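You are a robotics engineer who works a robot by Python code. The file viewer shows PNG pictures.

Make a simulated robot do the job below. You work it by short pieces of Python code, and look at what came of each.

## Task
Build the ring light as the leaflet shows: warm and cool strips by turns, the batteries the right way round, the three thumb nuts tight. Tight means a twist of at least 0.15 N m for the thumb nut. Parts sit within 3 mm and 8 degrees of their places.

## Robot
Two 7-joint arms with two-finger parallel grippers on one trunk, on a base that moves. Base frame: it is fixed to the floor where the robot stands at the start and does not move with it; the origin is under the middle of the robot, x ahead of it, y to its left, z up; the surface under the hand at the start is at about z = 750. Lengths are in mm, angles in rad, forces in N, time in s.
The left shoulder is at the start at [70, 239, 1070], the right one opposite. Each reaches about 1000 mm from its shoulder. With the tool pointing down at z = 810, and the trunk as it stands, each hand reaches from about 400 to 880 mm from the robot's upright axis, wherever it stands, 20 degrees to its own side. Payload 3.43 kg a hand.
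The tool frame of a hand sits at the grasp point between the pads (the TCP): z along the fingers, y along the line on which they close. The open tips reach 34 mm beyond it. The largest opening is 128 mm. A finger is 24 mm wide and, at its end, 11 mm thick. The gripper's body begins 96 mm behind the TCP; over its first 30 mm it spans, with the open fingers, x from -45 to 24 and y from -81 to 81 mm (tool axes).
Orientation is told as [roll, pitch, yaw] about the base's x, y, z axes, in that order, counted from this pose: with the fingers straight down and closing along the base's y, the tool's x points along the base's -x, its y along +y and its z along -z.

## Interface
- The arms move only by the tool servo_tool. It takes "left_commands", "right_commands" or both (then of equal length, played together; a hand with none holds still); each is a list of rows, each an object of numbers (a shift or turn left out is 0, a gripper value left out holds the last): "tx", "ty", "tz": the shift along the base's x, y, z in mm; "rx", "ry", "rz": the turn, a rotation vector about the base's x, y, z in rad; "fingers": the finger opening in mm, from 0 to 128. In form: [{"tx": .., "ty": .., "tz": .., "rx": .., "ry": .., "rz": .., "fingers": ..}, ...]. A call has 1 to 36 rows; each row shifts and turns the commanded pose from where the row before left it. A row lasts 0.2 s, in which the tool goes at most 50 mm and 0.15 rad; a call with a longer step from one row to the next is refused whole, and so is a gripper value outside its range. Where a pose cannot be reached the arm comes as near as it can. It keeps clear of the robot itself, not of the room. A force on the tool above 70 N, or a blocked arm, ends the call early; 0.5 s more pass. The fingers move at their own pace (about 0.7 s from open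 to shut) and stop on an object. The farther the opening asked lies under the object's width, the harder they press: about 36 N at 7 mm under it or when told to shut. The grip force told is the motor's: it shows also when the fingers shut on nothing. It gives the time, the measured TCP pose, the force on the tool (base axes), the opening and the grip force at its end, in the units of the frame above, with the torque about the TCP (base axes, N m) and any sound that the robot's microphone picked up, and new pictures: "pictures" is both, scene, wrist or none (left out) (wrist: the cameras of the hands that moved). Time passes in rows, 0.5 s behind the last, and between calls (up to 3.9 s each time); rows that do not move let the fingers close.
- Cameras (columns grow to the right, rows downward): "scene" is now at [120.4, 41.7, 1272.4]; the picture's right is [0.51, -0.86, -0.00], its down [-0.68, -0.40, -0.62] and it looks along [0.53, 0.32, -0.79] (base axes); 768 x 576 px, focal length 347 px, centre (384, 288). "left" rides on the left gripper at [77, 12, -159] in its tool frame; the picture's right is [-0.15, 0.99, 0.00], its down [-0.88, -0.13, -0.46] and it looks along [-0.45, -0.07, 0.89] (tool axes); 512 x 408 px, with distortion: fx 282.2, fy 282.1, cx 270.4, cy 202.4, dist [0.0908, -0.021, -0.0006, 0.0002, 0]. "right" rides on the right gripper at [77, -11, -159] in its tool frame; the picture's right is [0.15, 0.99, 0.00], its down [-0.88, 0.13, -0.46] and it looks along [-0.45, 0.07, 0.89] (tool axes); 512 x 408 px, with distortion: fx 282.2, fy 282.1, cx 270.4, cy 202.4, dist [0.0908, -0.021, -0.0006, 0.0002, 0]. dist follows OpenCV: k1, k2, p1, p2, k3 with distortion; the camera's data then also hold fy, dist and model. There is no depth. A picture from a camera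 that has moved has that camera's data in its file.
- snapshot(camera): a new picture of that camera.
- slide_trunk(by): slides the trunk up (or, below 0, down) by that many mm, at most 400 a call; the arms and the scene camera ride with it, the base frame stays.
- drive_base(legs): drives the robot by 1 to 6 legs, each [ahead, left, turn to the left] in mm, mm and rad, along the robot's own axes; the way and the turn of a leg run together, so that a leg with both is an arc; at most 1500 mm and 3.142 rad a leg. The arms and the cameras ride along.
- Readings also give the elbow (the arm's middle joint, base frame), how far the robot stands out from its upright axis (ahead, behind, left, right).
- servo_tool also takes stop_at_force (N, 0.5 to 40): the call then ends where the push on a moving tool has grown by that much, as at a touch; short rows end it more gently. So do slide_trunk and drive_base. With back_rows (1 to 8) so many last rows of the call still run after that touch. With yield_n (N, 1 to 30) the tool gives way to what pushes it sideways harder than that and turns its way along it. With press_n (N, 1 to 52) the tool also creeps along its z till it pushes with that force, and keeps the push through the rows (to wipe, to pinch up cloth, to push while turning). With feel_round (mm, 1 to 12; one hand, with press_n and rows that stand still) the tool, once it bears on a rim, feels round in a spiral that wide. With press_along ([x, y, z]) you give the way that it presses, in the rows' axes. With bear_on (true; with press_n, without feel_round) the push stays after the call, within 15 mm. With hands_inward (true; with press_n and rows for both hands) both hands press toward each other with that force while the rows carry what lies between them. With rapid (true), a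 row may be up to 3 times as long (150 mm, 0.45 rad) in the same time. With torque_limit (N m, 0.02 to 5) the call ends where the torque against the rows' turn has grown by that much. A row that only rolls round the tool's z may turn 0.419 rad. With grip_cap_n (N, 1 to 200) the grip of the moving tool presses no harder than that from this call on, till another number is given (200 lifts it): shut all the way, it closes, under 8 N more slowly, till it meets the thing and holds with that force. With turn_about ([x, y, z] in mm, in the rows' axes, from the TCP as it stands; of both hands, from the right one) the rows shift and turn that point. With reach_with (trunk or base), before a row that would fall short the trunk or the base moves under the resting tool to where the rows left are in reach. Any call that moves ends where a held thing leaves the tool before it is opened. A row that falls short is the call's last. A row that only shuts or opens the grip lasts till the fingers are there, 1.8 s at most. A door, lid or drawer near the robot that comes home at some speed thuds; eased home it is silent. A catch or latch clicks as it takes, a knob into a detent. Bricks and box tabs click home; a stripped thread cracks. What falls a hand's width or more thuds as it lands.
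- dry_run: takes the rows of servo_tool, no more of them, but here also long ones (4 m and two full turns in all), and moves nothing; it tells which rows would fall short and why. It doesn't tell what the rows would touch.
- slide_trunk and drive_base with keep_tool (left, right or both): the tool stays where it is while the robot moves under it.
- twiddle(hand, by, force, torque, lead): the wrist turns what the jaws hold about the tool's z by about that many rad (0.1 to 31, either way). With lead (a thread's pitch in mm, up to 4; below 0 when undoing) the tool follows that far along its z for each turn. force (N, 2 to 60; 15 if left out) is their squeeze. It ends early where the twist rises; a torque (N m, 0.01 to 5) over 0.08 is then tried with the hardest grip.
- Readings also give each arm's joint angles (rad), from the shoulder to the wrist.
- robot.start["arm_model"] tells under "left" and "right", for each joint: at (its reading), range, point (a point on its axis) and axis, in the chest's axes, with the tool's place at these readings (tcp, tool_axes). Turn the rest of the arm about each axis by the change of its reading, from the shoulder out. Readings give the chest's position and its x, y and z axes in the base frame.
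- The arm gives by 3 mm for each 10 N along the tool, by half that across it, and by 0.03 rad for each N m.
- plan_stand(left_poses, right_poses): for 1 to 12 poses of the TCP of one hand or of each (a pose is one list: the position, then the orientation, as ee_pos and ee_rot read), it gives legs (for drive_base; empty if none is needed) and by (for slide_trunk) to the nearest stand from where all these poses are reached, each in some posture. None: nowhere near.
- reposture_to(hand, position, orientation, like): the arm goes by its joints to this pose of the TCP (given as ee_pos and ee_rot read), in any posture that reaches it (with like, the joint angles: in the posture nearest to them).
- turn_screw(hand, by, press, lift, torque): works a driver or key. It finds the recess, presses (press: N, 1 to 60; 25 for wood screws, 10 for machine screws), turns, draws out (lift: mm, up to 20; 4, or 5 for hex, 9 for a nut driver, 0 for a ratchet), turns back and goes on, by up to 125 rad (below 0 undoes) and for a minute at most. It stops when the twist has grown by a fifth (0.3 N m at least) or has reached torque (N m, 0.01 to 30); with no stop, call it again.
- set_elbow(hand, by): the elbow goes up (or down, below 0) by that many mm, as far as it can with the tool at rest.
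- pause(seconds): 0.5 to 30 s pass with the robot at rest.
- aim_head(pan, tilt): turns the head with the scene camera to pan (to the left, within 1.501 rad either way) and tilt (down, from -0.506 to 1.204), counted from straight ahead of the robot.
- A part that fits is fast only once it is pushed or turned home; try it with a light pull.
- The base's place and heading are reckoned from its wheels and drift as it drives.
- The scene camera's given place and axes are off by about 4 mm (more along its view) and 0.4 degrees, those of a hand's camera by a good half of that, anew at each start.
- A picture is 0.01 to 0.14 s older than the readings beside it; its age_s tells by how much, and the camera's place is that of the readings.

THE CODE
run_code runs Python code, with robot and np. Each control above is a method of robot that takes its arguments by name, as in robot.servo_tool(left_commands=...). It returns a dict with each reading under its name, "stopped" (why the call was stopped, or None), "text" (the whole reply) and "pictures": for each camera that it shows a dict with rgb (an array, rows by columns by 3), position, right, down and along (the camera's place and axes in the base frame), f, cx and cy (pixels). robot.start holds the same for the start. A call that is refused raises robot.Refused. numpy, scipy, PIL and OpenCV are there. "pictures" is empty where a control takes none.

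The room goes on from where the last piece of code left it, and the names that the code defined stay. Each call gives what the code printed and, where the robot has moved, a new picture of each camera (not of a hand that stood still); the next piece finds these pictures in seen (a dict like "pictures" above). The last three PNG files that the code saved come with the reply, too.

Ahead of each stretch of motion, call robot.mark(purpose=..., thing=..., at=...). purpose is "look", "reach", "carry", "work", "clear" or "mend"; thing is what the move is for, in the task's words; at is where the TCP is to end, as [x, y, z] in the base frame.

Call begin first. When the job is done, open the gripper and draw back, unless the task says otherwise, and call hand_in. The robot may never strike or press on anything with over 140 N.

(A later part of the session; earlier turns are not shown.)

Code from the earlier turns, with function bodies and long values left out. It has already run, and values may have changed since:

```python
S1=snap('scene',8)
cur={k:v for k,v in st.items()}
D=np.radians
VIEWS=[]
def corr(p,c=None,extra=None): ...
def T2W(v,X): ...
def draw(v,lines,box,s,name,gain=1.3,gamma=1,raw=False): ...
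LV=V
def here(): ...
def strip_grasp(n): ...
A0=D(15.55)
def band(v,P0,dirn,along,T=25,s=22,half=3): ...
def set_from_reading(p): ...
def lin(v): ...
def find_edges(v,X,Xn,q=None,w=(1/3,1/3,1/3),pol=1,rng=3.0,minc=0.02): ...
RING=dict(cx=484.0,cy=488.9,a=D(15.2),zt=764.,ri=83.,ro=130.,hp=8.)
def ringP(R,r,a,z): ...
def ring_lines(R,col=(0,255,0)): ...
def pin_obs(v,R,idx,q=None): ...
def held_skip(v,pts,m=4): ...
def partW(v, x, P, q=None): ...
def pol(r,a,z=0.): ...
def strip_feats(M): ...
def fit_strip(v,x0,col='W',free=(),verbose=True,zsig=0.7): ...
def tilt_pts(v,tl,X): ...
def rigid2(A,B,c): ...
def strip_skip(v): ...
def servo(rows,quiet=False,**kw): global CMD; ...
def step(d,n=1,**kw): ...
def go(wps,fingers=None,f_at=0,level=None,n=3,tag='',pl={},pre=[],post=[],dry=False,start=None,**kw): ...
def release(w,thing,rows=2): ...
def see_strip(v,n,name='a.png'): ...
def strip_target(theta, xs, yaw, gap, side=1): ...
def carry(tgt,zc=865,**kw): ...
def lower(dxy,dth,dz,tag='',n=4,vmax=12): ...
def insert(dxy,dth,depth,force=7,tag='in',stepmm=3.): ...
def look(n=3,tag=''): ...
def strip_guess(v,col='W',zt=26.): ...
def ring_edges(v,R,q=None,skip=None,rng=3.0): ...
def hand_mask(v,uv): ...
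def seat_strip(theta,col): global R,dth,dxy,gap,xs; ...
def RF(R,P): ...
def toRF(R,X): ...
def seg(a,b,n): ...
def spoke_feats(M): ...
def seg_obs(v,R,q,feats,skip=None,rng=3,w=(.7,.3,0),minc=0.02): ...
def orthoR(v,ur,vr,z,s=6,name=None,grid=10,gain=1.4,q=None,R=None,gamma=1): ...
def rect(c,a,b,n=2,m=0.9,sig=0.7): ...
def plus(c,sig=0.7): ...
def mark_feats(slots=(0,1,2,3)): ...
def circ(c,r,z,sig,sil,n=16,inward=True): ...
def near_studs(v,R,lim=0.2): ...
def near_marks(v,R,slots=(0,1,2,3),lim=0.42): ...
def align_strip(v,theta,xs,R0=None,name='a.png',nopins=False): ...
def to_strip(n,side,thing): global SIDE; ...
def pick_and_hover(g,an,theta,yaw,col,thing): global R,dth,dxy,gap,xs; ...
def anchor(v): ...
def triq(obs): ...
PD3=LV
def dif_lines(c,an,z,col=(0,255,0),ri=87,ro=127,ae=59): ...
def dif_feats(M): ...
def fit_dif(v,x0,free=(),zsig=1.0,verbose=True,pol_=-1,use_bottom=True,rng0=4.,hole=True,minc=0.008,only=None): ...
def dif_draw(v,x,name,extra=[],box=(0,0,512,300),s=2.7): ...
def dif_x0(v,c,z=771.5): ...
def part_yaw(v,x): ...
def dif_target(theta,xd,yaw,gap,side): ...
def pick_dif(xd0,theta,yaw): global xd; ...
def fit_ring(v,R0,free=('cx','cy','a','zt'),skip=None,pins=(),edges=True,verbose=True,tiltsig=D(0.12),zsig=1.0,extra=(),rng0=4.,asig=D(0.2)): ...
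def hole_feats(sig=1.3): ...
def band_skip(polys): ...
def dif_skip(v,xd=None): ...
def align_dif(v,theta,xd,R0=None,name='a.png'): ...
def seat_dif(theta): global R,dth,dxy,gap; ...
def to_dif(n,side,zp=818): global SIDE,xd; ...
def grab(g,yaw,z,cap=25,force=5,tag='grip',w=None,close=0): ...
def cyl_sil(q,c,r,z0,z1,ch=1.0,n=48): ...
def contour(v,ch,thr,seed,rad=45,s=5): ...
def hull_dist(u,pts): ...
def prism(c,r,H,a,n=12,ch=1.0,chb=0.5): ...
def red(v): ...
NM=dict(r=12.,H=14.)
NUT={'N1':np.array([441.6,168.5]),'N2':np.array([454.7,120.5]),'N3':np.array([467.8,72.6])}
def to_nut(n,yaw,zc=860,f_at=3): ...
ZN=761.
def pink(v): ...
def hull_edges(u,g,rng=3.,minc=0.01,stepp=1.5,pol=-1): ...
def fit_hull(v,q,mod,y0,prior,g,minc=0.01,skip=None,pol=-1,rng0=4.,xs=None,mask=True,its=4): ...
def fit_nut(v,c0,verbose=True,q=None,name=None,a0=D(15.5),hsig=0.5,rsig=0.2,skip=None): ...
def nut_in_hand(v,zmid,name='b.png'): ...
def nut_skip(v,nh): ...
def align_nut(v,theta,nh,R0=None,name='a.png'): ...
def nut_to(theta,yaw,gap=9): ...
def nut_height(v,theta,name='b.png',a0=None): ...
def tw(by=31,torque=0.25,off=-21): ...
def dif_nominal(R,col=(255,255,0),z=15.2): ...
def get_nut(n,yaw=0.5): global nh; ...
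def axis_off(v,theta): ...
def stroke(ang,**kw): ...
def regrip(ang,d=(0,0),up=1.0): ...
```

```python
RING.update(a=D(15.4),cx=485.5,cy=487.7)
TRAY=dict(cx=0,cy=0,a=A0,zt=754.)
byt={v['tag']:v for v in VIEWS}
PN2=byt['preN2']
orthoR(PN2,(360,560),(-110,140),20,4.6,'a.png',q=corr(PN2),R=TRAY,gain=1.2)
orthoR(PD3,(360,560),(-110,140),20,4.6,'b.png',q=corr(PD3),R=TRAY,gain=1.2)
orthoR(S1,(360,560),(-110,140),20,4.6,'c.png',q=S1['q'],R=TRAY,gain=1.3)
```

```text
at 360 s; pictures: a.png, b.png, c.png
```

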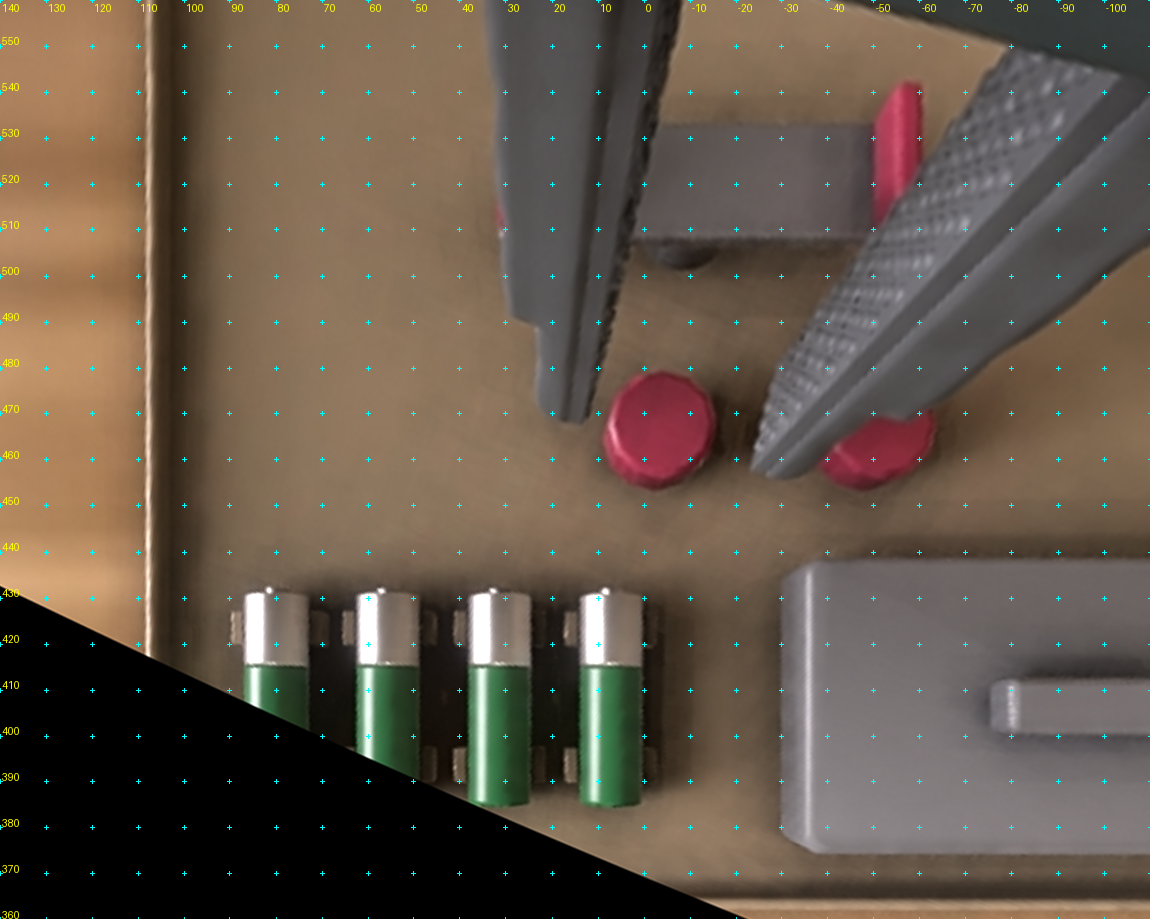

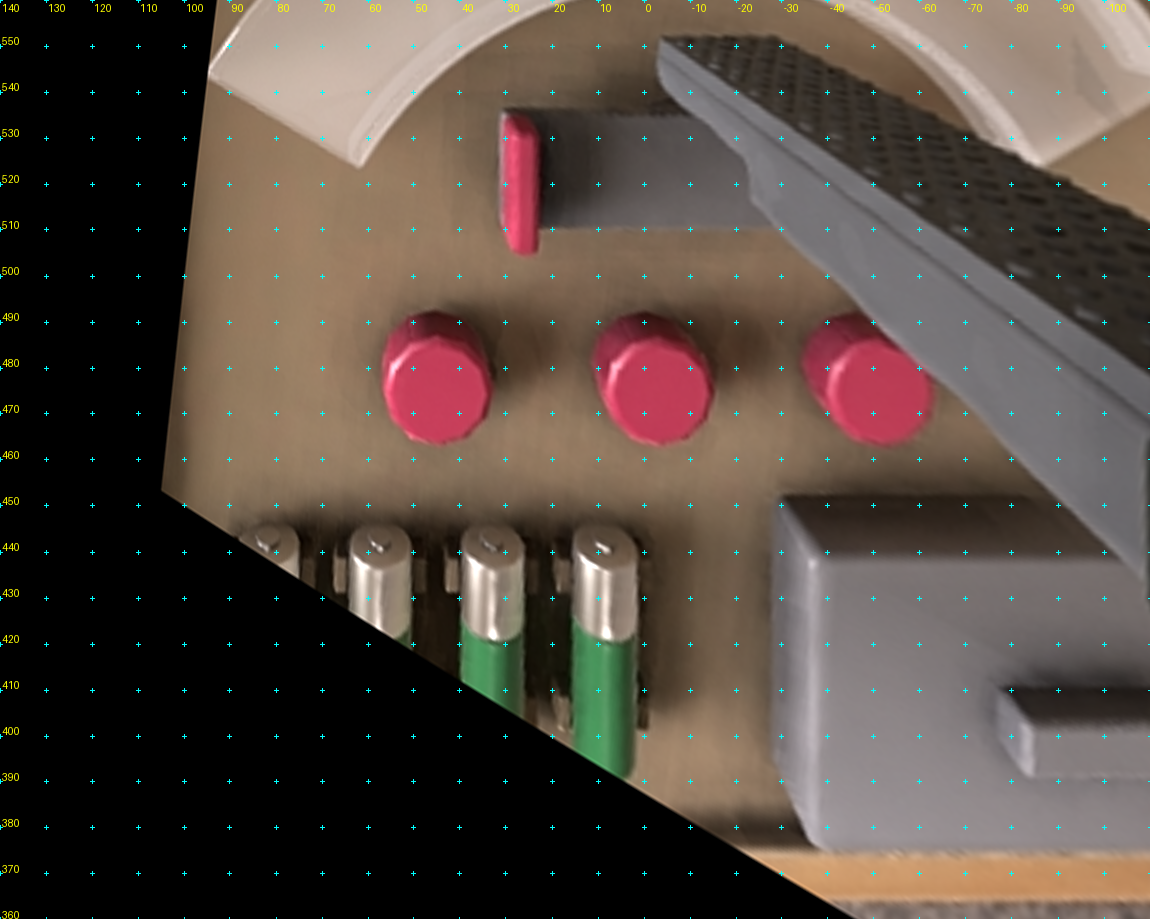

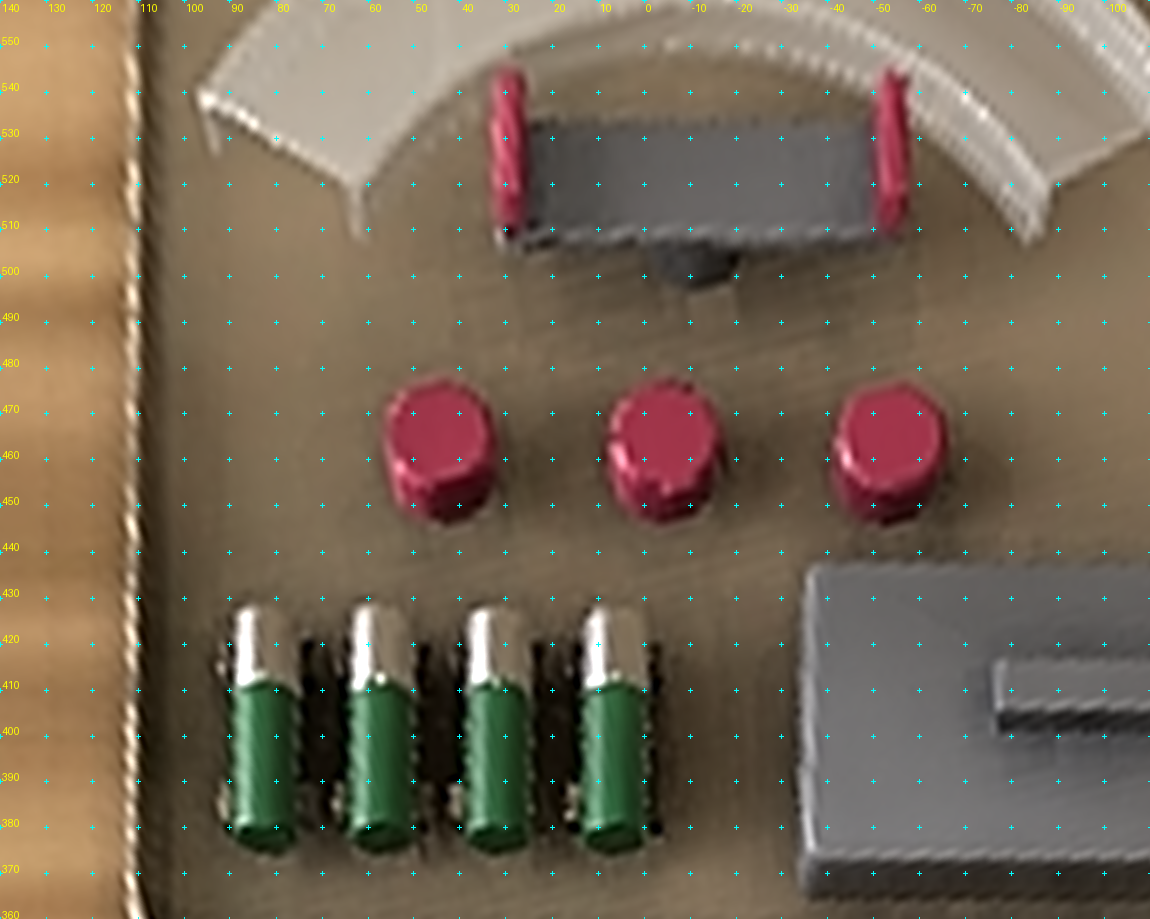

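```python
import inspect
print(NUT, ZN, NM, here())
ok=get_nut('N3'); print(ok, cur['left_joint angles'])
```

```text
{'N1': array([441.6, 168.5]), 'N2': array([454.3, 120.9]), 'N3': array([467.4,  73. ])} 761.0 {'r': 12.1, 'H': 13.3} [409.    561.7   816.1    -1.855]
t 365.0 stop None | pos [464.4  71.9 811.2] rot [ 0.17 -0.52  0.63] F [0.2, -0.3, 0.5] M [0.0, -0.01, -0.01] w 34.7 g 0.2 q [ 1.01  0.47 -1.39  2.06  1.07 -1.72  1.51]
    left joints allow a turn about the tool's z of: [4.712, -1.571]
  err [-3.  -1.1 -0.8] 0.13 rows 19 tilt [ 0.18 -0.51]
nut [467.18  72.07 760.7 ] corner at 17.1 r,H [11.99 13.52] 64 0.16 tool [-2.33 -0.02 50.52]
t 366.4 stop None | pos [469.4  72.9 791. ] rot [ 0.17 -0.52  0.63] F [0.6, -0.1, -0.9] M [0.04, 0.03, -0.01] w 34.7 g 0.2 q [ 0.98  0.47 -1.41  2.02  1.04 -1.69  1.48]
    left joints allow a turn about the tool's z of: [4.712, -1.745]
t 367.5 stop None | pos [469.1  73.  791. ] rot [-0.06 -0.69  0.69] F [-1.1, 0.1, -0.6] M [0.0, 0.03, 0.0] w 24.0 g 21.2 q [ 0.98  0.48 -1.4   2.02  1.04 -1.68  1.48]
    left joints allow a turn about the tool's z of: [4.712, -1.745]
nut in hand [2.15 0.11] 41 0.16
True [0.983, 0.475, -1.405, 2.023, 1.038, -1.682, 1.485]
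at 368 s; pictures: scene, left, c.png, b.png
```

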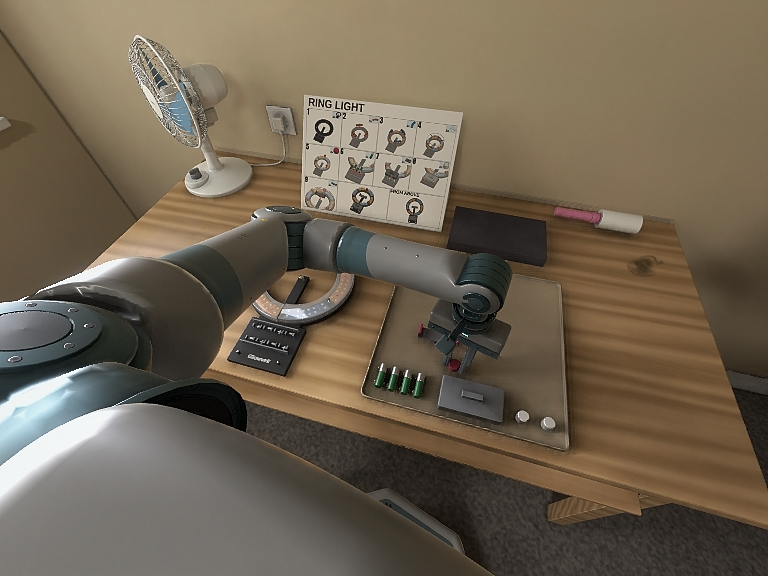

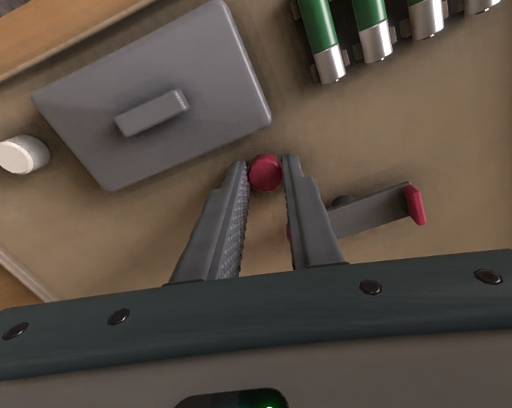

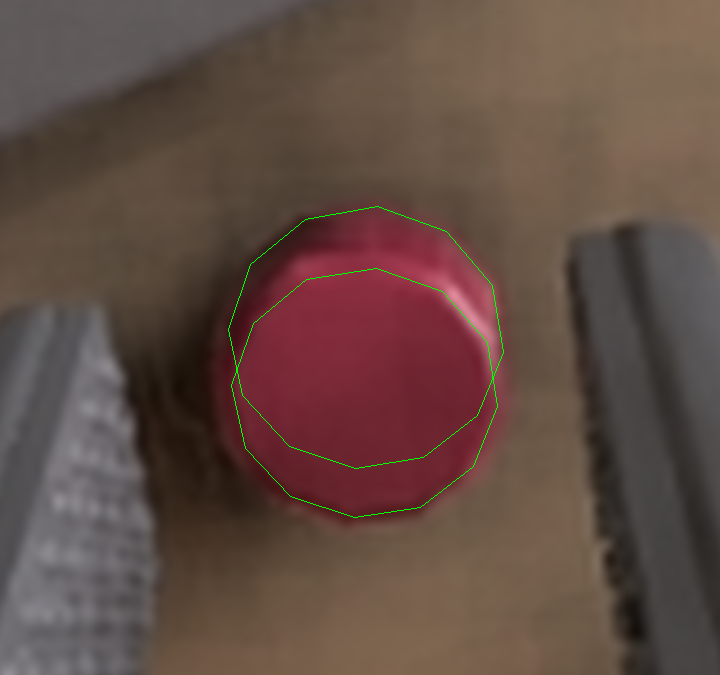

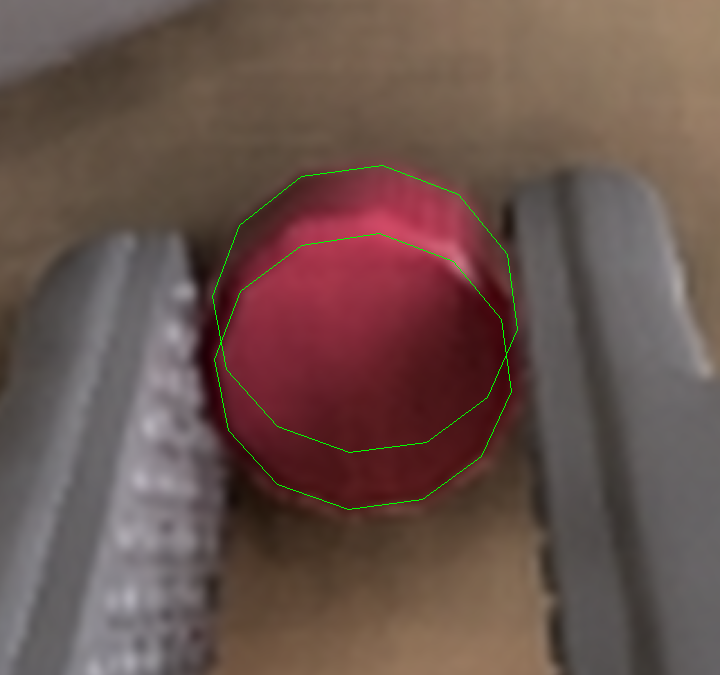

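```python
GN3=LV
print({k:v for k,v in cur.items() if 'elbow' in k})
nut_to(240,80)
nh=nut_in_hand(LV,30.)
dxy,gap,R=align_nut(LV,240,nh); print(R)
```

```text
{'left_elbow': [402.1, 406.8, 1007.6], 'right_elbow': [219.8, -638.7, 1259.5]}
t 371.2 stop None | pos [457.4 384.6 835.7] rot [ 0.06 -0.34 79.7 ] F [0.3, -0.2, -0.7] M [-0.03, -0.03, 0.01] w 24.0 g 21.6 q [ 0.86  1.19 -1.15  2.13  1.22 -1.49  2.29]
    left joints allow a turn about the tool's z of: [5.236, -0.698]
  err [-1.13  0.44  1.5 ] -0.3 rows 15 tilt [ 0.35 -0.01]
nut in hand [ 2.01 -0.  ] 47 0.2
ring {'cx': 485.82, 'cy': 485.53, 'a': 15.32, 'zt': 762.54} tilt [ 0.02 -0.01] sd [0.264 0.329 0.002 0.458] groups 6 edges [(70, 0.2)]
move [ 1.66 -0.83] nut bottom over stud top 10.15
{'cx': np.float64(485.8207974165651), 'cy': np.float64(485.5323462303671), 'a': np.float64(0.26744906974269145), 'zt': np.float64(762.542489374066), 'ri': 84.55, 'ro': 129.15, 'hp': 8.5, 'sd': array([0.26386144, 0.32947991, 0.00231424, 0.45772718])}
at 371 s; pictures: scene, left, b.png, a.png
```

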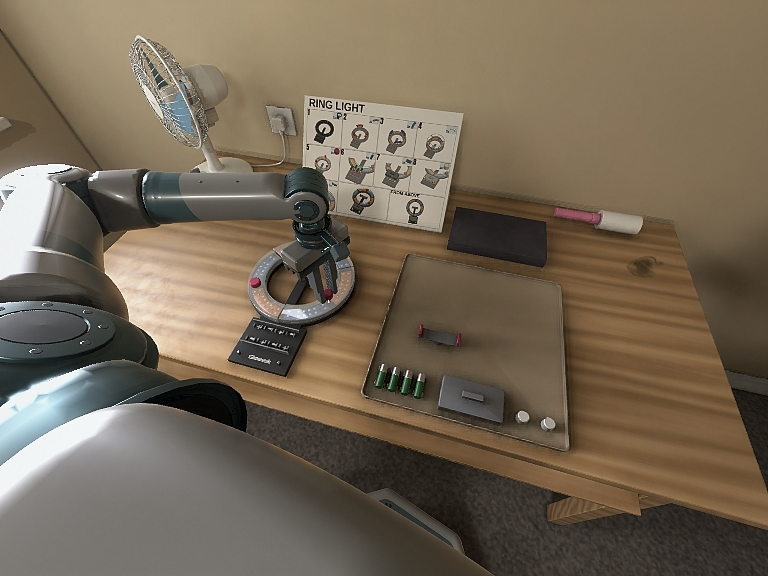

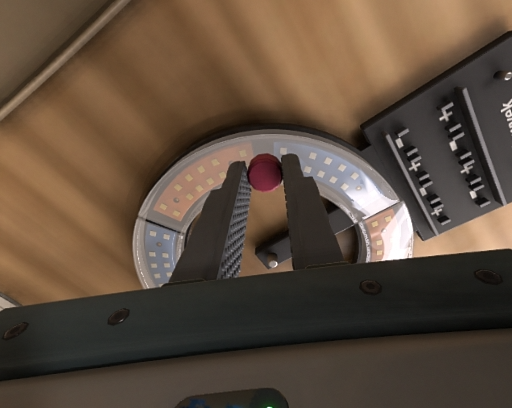

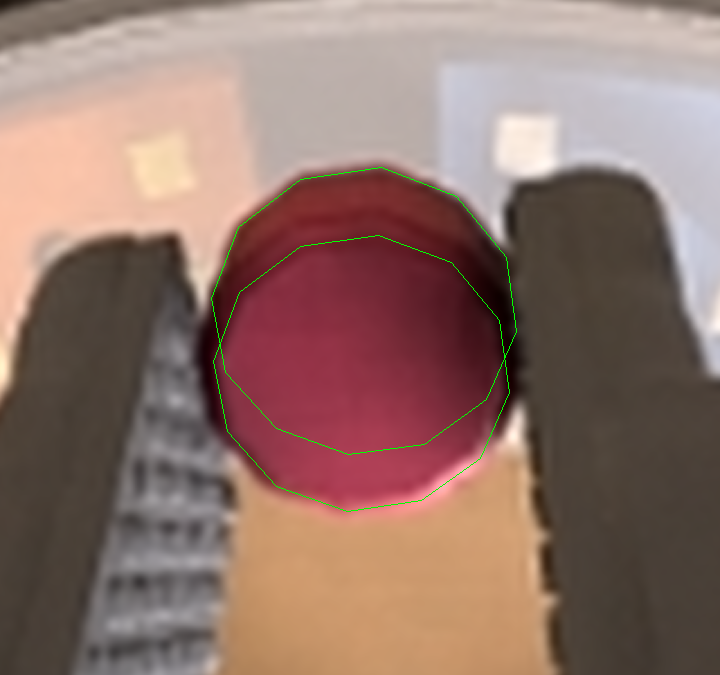

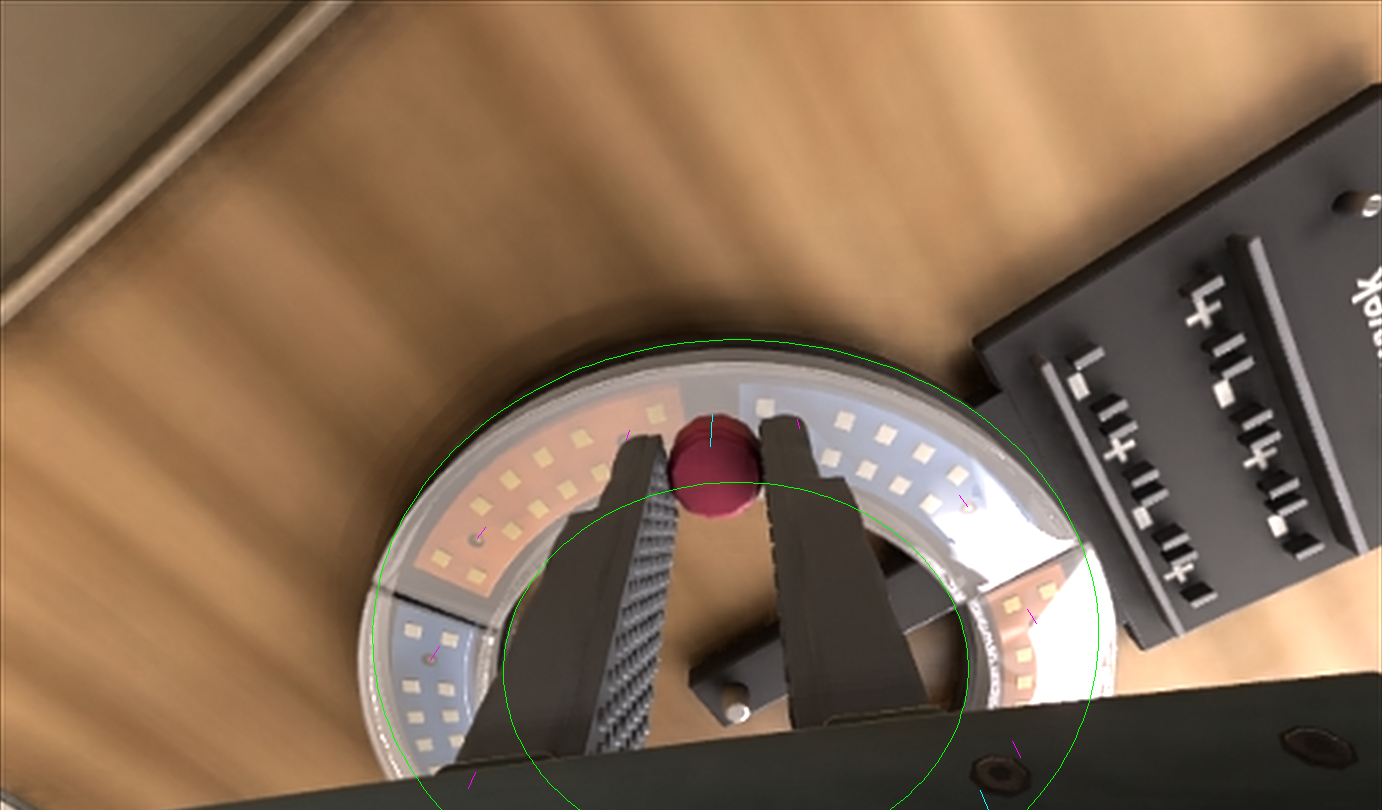

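```python
HV3=LV
lower(dxy*0.9,0,-(gap-3),tag='nlow240',n=5)
nh=nut_in_hand(LV,30.)
dxy,gap,R=align_nut(LV,240,nh,R0=R)
```

```text
t 372.0 stop None | pos [458.8 384.4 826.7] rot [ 0.06 -0.34 79.7 ] F [0.3, 0.4, 0.1] M [-0.02, 0.02, 0.02] w 24.0 g 21.3 q [ 0.85  1.18 -1.16  2.11  1.2  -1.48  2.29]
    left joints allow a turn about the tool's z of: [5.236, -0.698]
  err [-0.09  0.55 -1.85] 0.0 rows 3 tilt [ 0.35 -0.01]
nut in hand [ 2.02 -0.02] 48 0.2
ring {'cx': 485.1, 'cy': 486.57, 'a': 15.33, 'zt': 761.23} tilt [ 0.04 -0.01] sd [0.252 0.323 0.002 0.457] groups 6 edges [(69, 0.28)]
move [-0.47  0.4 ] nut bottom over stud top 2.45
at 372 s; pictures: scene, left, b.png, a.png
```

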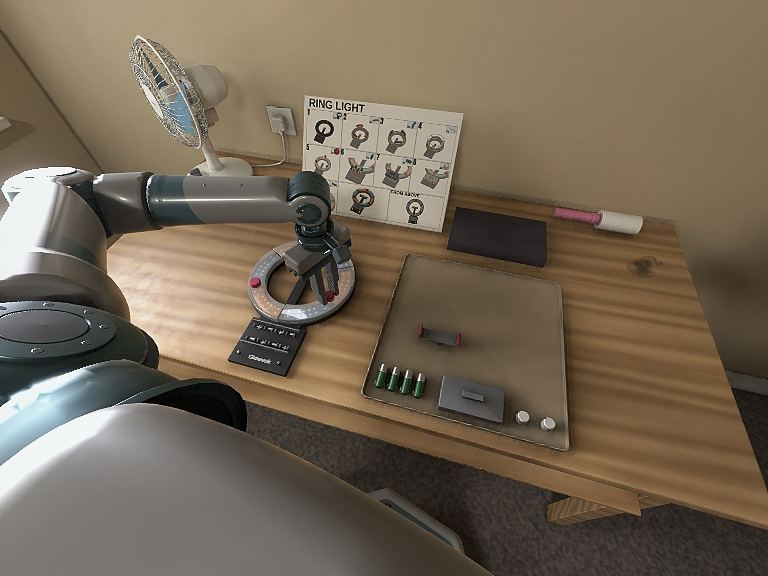

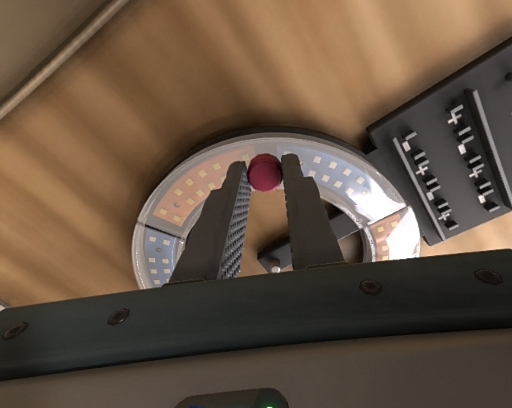

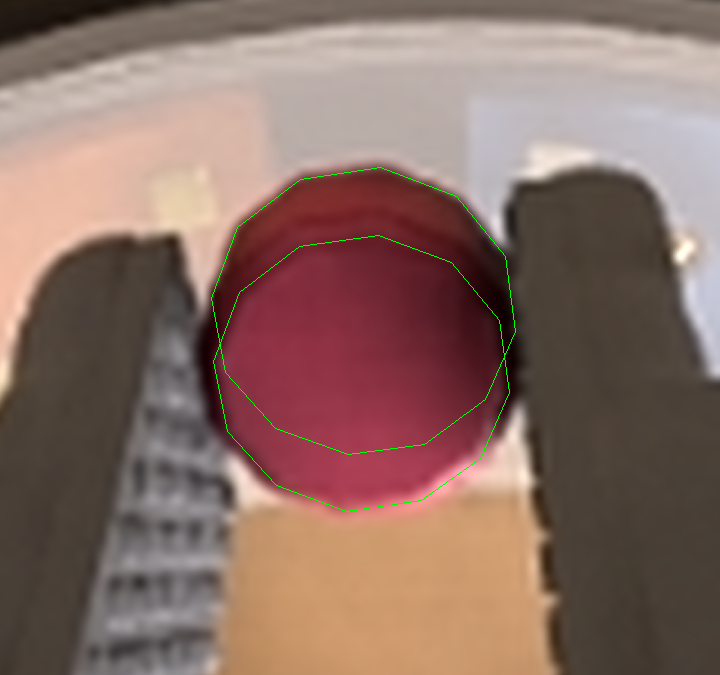

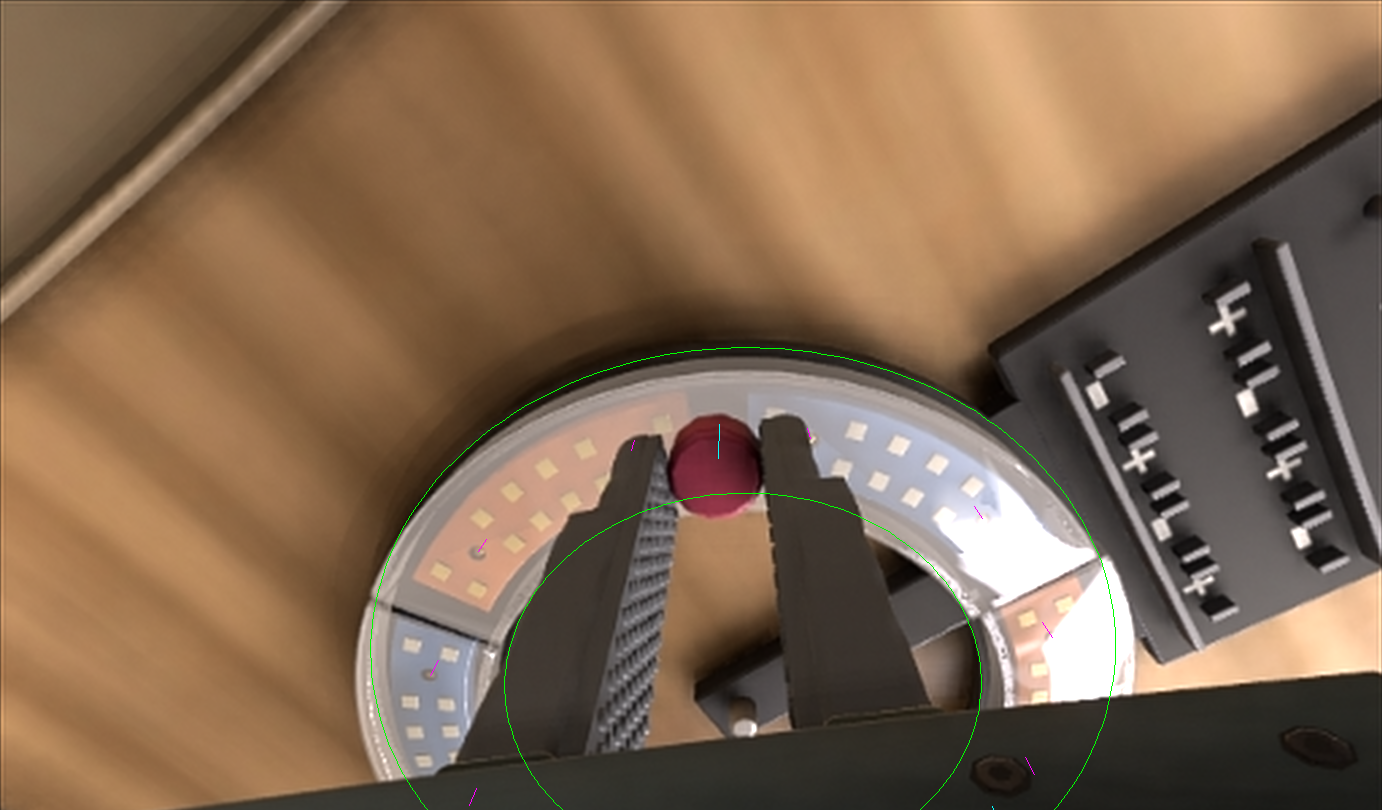

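```python
robot.mark(purpose='carry',thing='thumb nut',at=[458.5,384.6,816])
insert(dxy*0.7,0,gap+14,force=4,stepmm=2,tag='nin240')
nh=nut_in_hand(LV,30.)
dxy,gap,R=align_nut(LV,240,nh,R0=R)
```

```text
t 373.6 stop stopped in row 6 (left hand): the force on the tool changed by as much as was asked; the commanded pose now lies on the row's line, as far along as the tool got | pos [459.9 385.  824.5] rot [ 0.17 -0.34 79.7 ] F [-1.1, 1.2, 1.5] M [0.04, 0.05, -0.02] w 24.0 g 20.6 q [ 0.84  1.17 -1.16  2.1   1.2  -1.48  2.28]
    left joints allow a turn about the tool's z of: [5.236, -0.698] | stopped in row 6 (left hand): the force on the tool changed by as much as was asked; the commanded pose now lies on the row's line, as far along as the tool got
nut in hand [ 2.04 -0.03] 49 0.19
ring {'cx': 485.7, 'cy': 487.17, 'a': 15.36, 'zt': 761.81} tilt [ 0.04 -0.  ] sd [0.247 0.318 0.002 0.433] groups 6 edges [(69, 0.3)]
move [-0.85  0.4 ] nut bottom over stud top -0.32
at 374 s; pictures: scene, b.png, a.png
```

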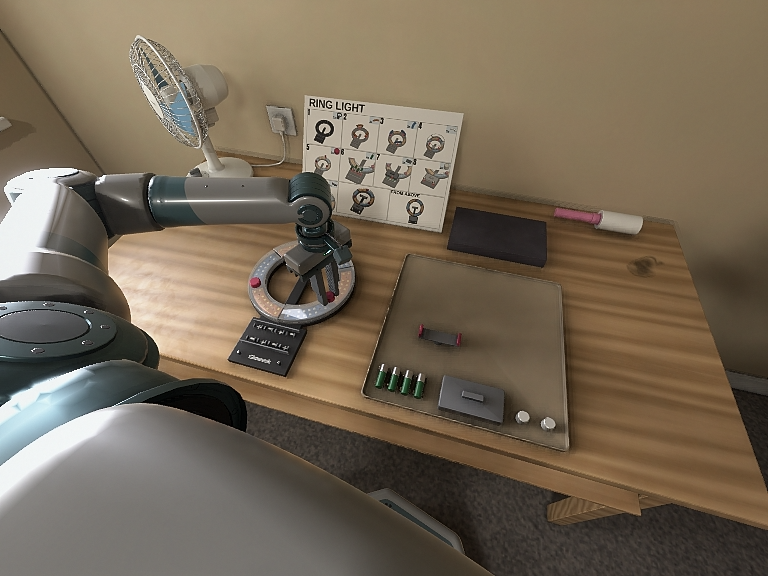

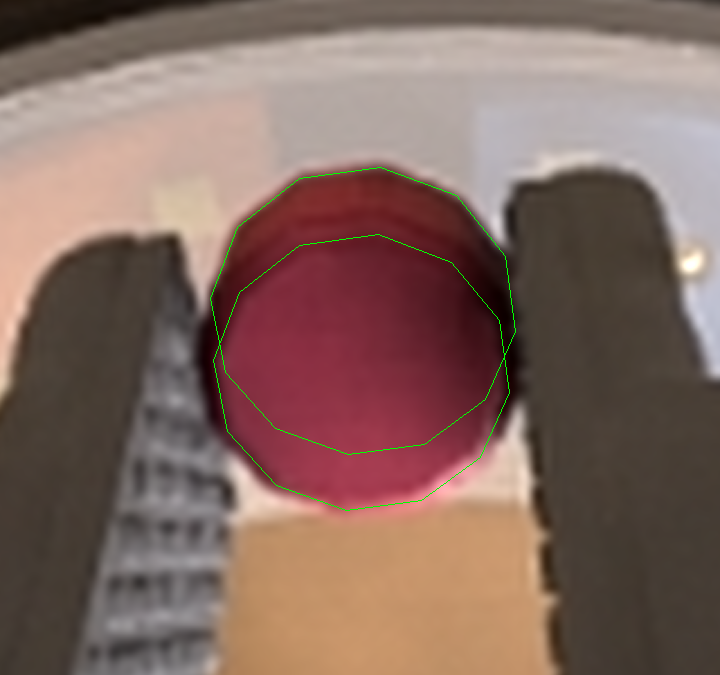

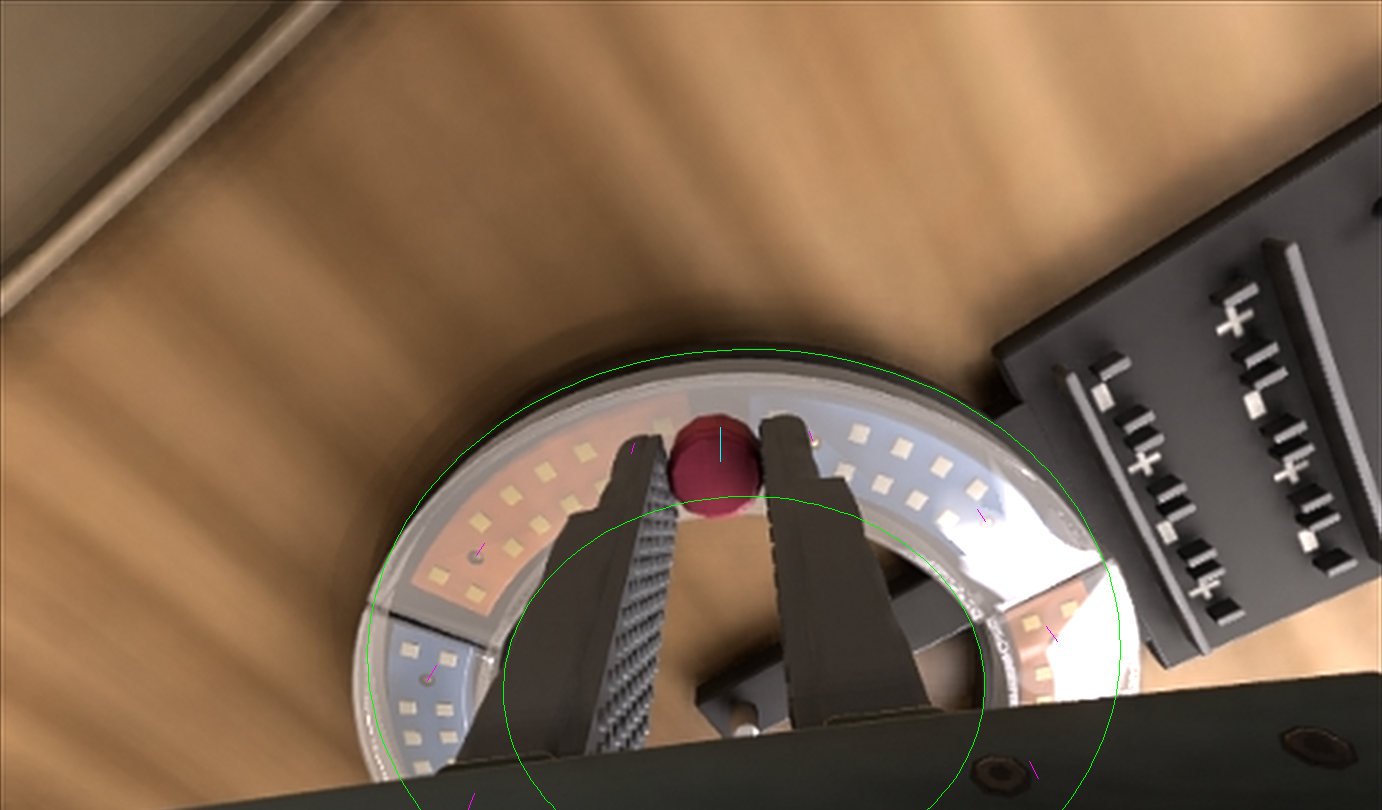

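```python
insert(np.array([-1.2,0.8]),0,12,force=4,stepmm=2,tag='nin240b')
nh=nut_in_hand(LV,30.,name=None)
dxy,gap,R=align_nut(LV,240,nh,R0=R)
```

```text
t 375.3 stop stopped in row 6 (left hand): the force on the tool changed by as much as was asked; the commanded pose now lies on the row's line, as far along as the tool got | pos [459.4 383.2 819. ] rot [-0.06 -0.34 79.7 ] F [1.6, -1.0, -0.5] M [0.01, -0.02, 0.0] w 24.0 g 21.4 q [ 0.83  1.18 -1.16  2.1   1.19 -1.47  2.28]
    left joints allow a turn about the tool's z of: [5.236, -0.698] | stopped in row 6 (left hand): the force on the tool changed by as much as was asked; the commanded pose now lies on the row's line, as far along as the tool got
nut in hand [ 2.03 -0.02] 49 0.2
ring {'cx': 486.23, 'cy': 484.78, 'a': 15.4, 'zt': 762.07} tilt [0.04 0.01] sd [0.243 0.31  0.002 0.411] groups 6 edges [(65, 0.28)]
move [ 0.13 -0.2 ] nut bottom over stud top -6.08
at 375 s; pictures: scene, left, a.png
```

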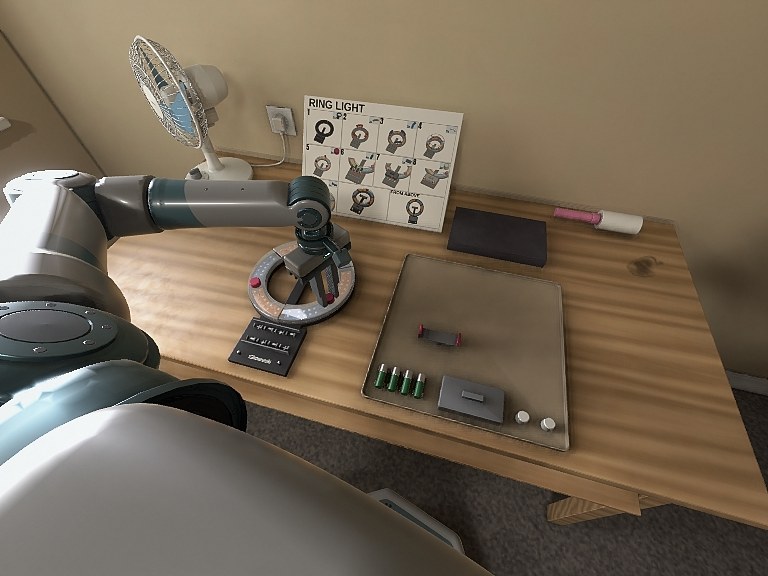

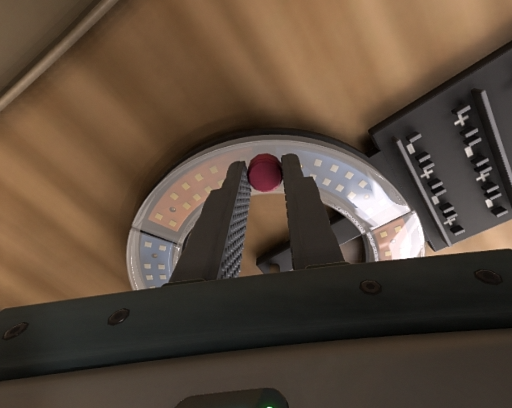

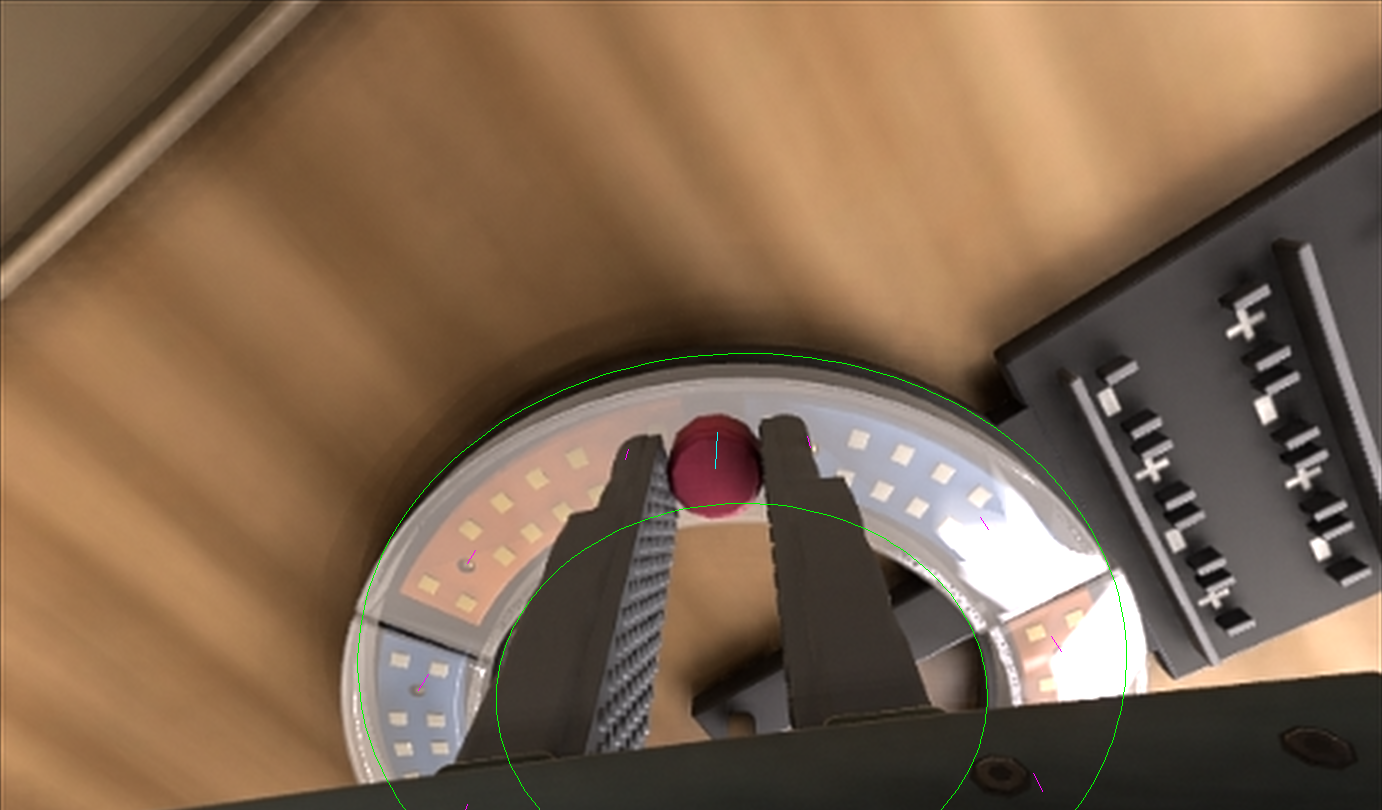

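```python
ta=(T2W(LV,[nh[0],nh[1],0.])-LV['tcp']); print(ta)
robot.mark(purpose='work',thing='thumb nut',at=[459,383,815])
r=stroke(D(270),turn_about=[float(ta[0]),float(ta[1]),0.]); look(5,'st1')
print(r['text'][:600])
nh=nut_in_hand(LV,30.)
dxy,gap,R=align_nut(LV,240,nh,R0=R); print('axis off',axis_off(LV,240), 'tool over ring', LV['tcp'][2]-R['zt'])
```

```text
[-0.34144265 -2.00578102 -0.01218444]
t 379.4 stop None | pos [456.7 383.5 818.7] rot [  0.06  -0.4  169.71] F [3.9, -0.9, 2.0] M [-0.12, -0.03, -0.01] w 24.0 g 21.5 q [ 1.03  1.2  -1.41  2.1   1.23 -1.38 -2.4 ]
    left joints allow a turn about the tool's z of: [0.524, -5.411]
time: 379.4
left_ee_pos: [456.7, 383.5, 818.7]
left_ee_rot: [0.001, -0.007, 2.962]
left_force: [3.9, -0.9, 2.0]
left_moment: [-0.12, -0.03, -0.01]
left_grip_width: 24.0
left_grasp_force: 21.5
left_joint angles: [1.028, 1.197, -1.408, 2.101, 1.229, -1.377, -2.4]
left_elbow: [231.7, 624.7, 1133.5]
right_ee_pos: [450.3, -400.3, 1101.0]
right_ee_rot: [0.0, -0.001, -0.352]
right_force: [0.3, 0.8, 0.1]
right_moment: [0.01, -0.04, -0.01]
right_grip_width: 127.9
right_grasp_force: 0.0
right_joint angles: [1.77, 1.276, -1.452, 2.166, -1.349, 1.789, -1.871]
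right_elbow: [223.6, -637.8, 1257.7]
left join
nut in hand [ 1.96 -0.29] 49 0.11
ring {'cx': 485.95, 'cy': 487.17, 'a': 15.54, 'zt': 761.94} tilt [0.04 0.03] sd [0.246 0.263 0.002 0.584] groups 5 edges [(58, 0.18)]
move [0.84 0.08] nut bottom over stud top -6.26
axis off [2.78046515 0.02607792] tool over ring 56.75678285473941
at 379 s; pictures: scene, left, b.png, a.png
```

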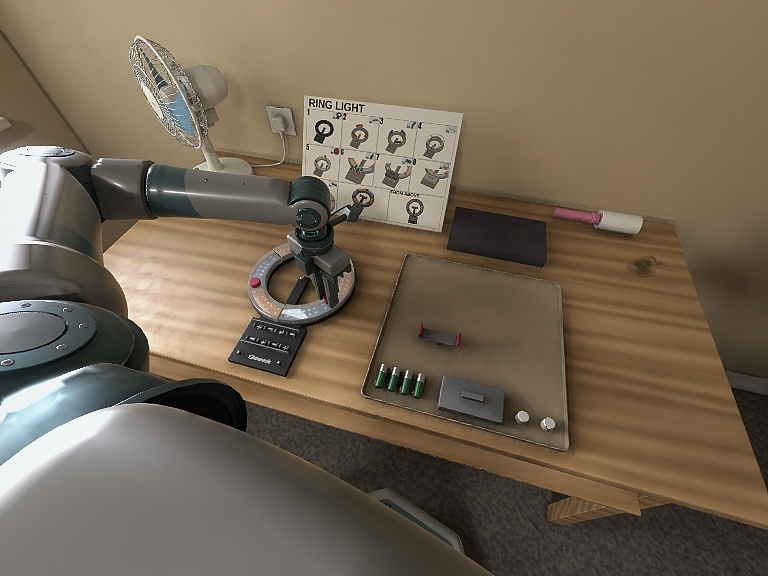

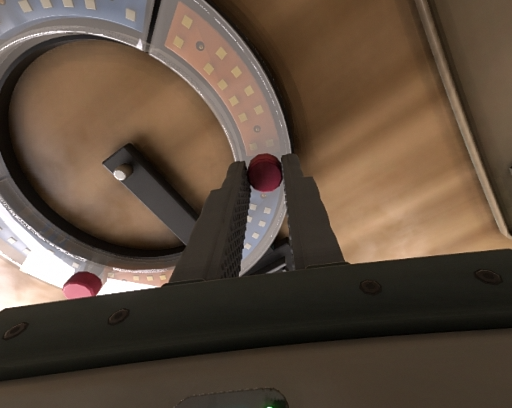

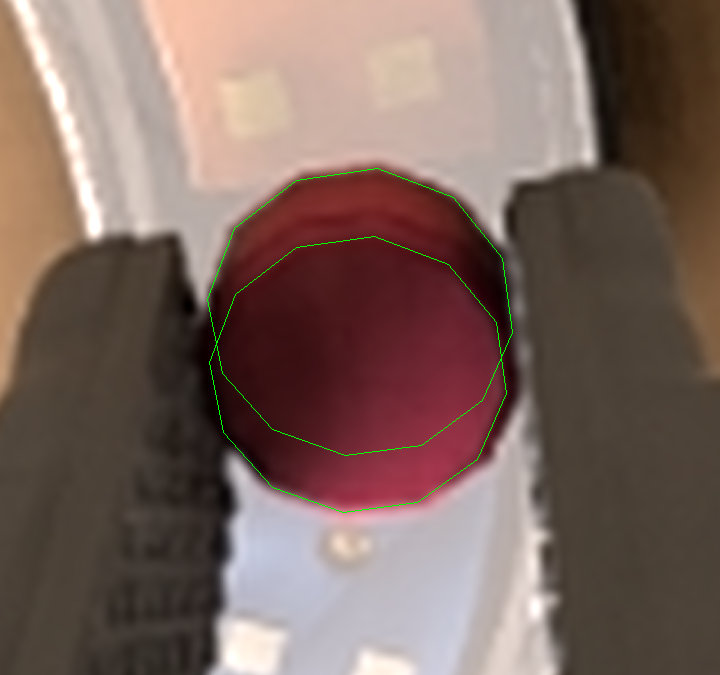

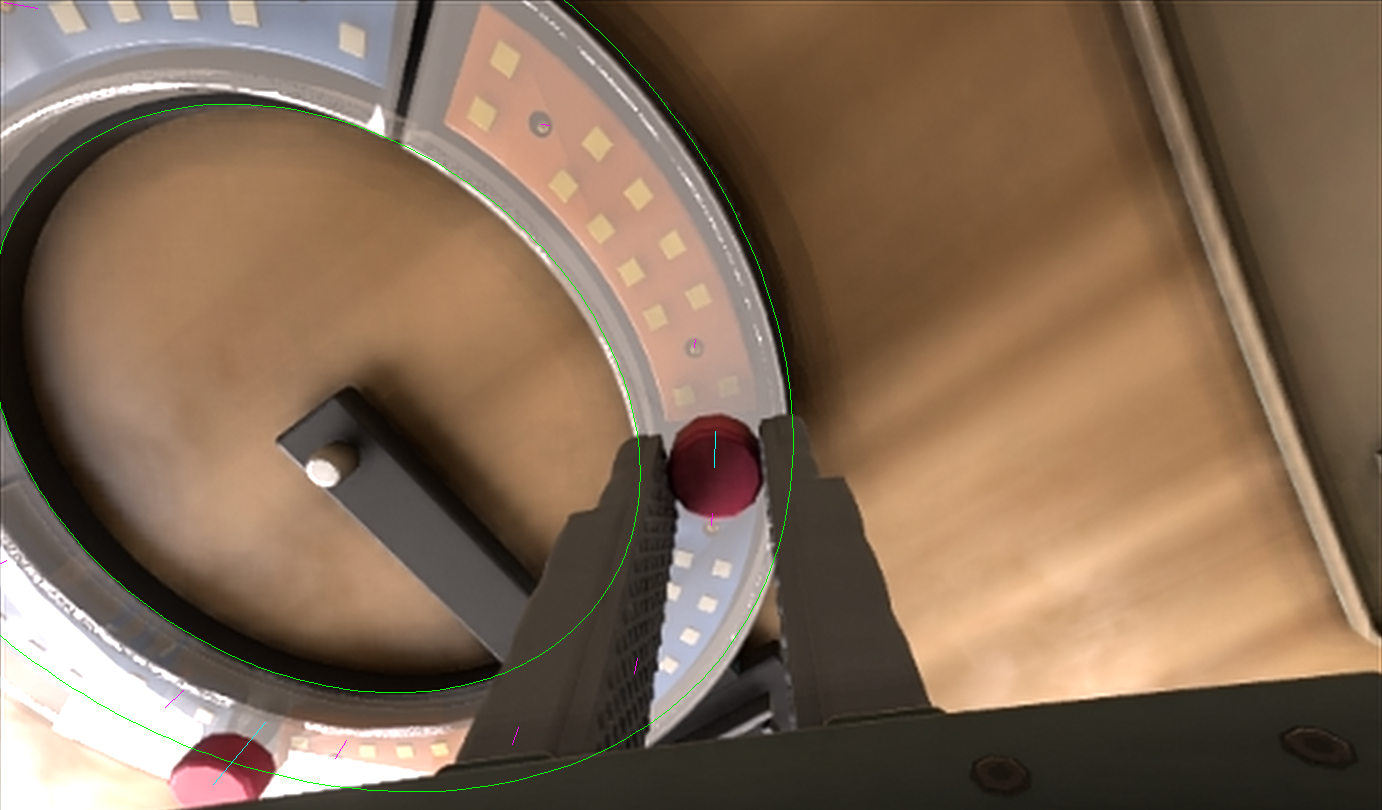

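```python
d=axis_off(LV,240)
regrip(D(270),d=d*0.9,up=1.0)
r=stroke(D(270)); look(5,'st2')
y=nut_height(LV,240); print('axis off',axis_off(LV,240))
```

```text
t 388.1 stop None | pos [458.8 383.8 817.9] rot [  0.23  -0.63 169.88] F [-1.5, -1.5, 3.5] M [-0.11, -0.03, 0.02] w 23.4 g 16.7 q [ 0.96  1.18 -1.32  2.09  1.23 -1.41 -2.41]
    left joints allow a turn about the tool's z of: [0.524, -5.76]
ring {'cx': 486.31, 'cy': 487.69, 'a': 15.54, 'zt': 761.48} tilt [0.07 0.05] sd [0.248 0.273 0.002 0.639] groups 5 edges [(59, 0.2)]
nut middle over ring 28.36 side 0.33 r 11.94 corner 0.4 46 0.15 | tool over ring 56.42
axis off [1.19391395 0.3044042 ]
at 388 s; pictures: scene
```

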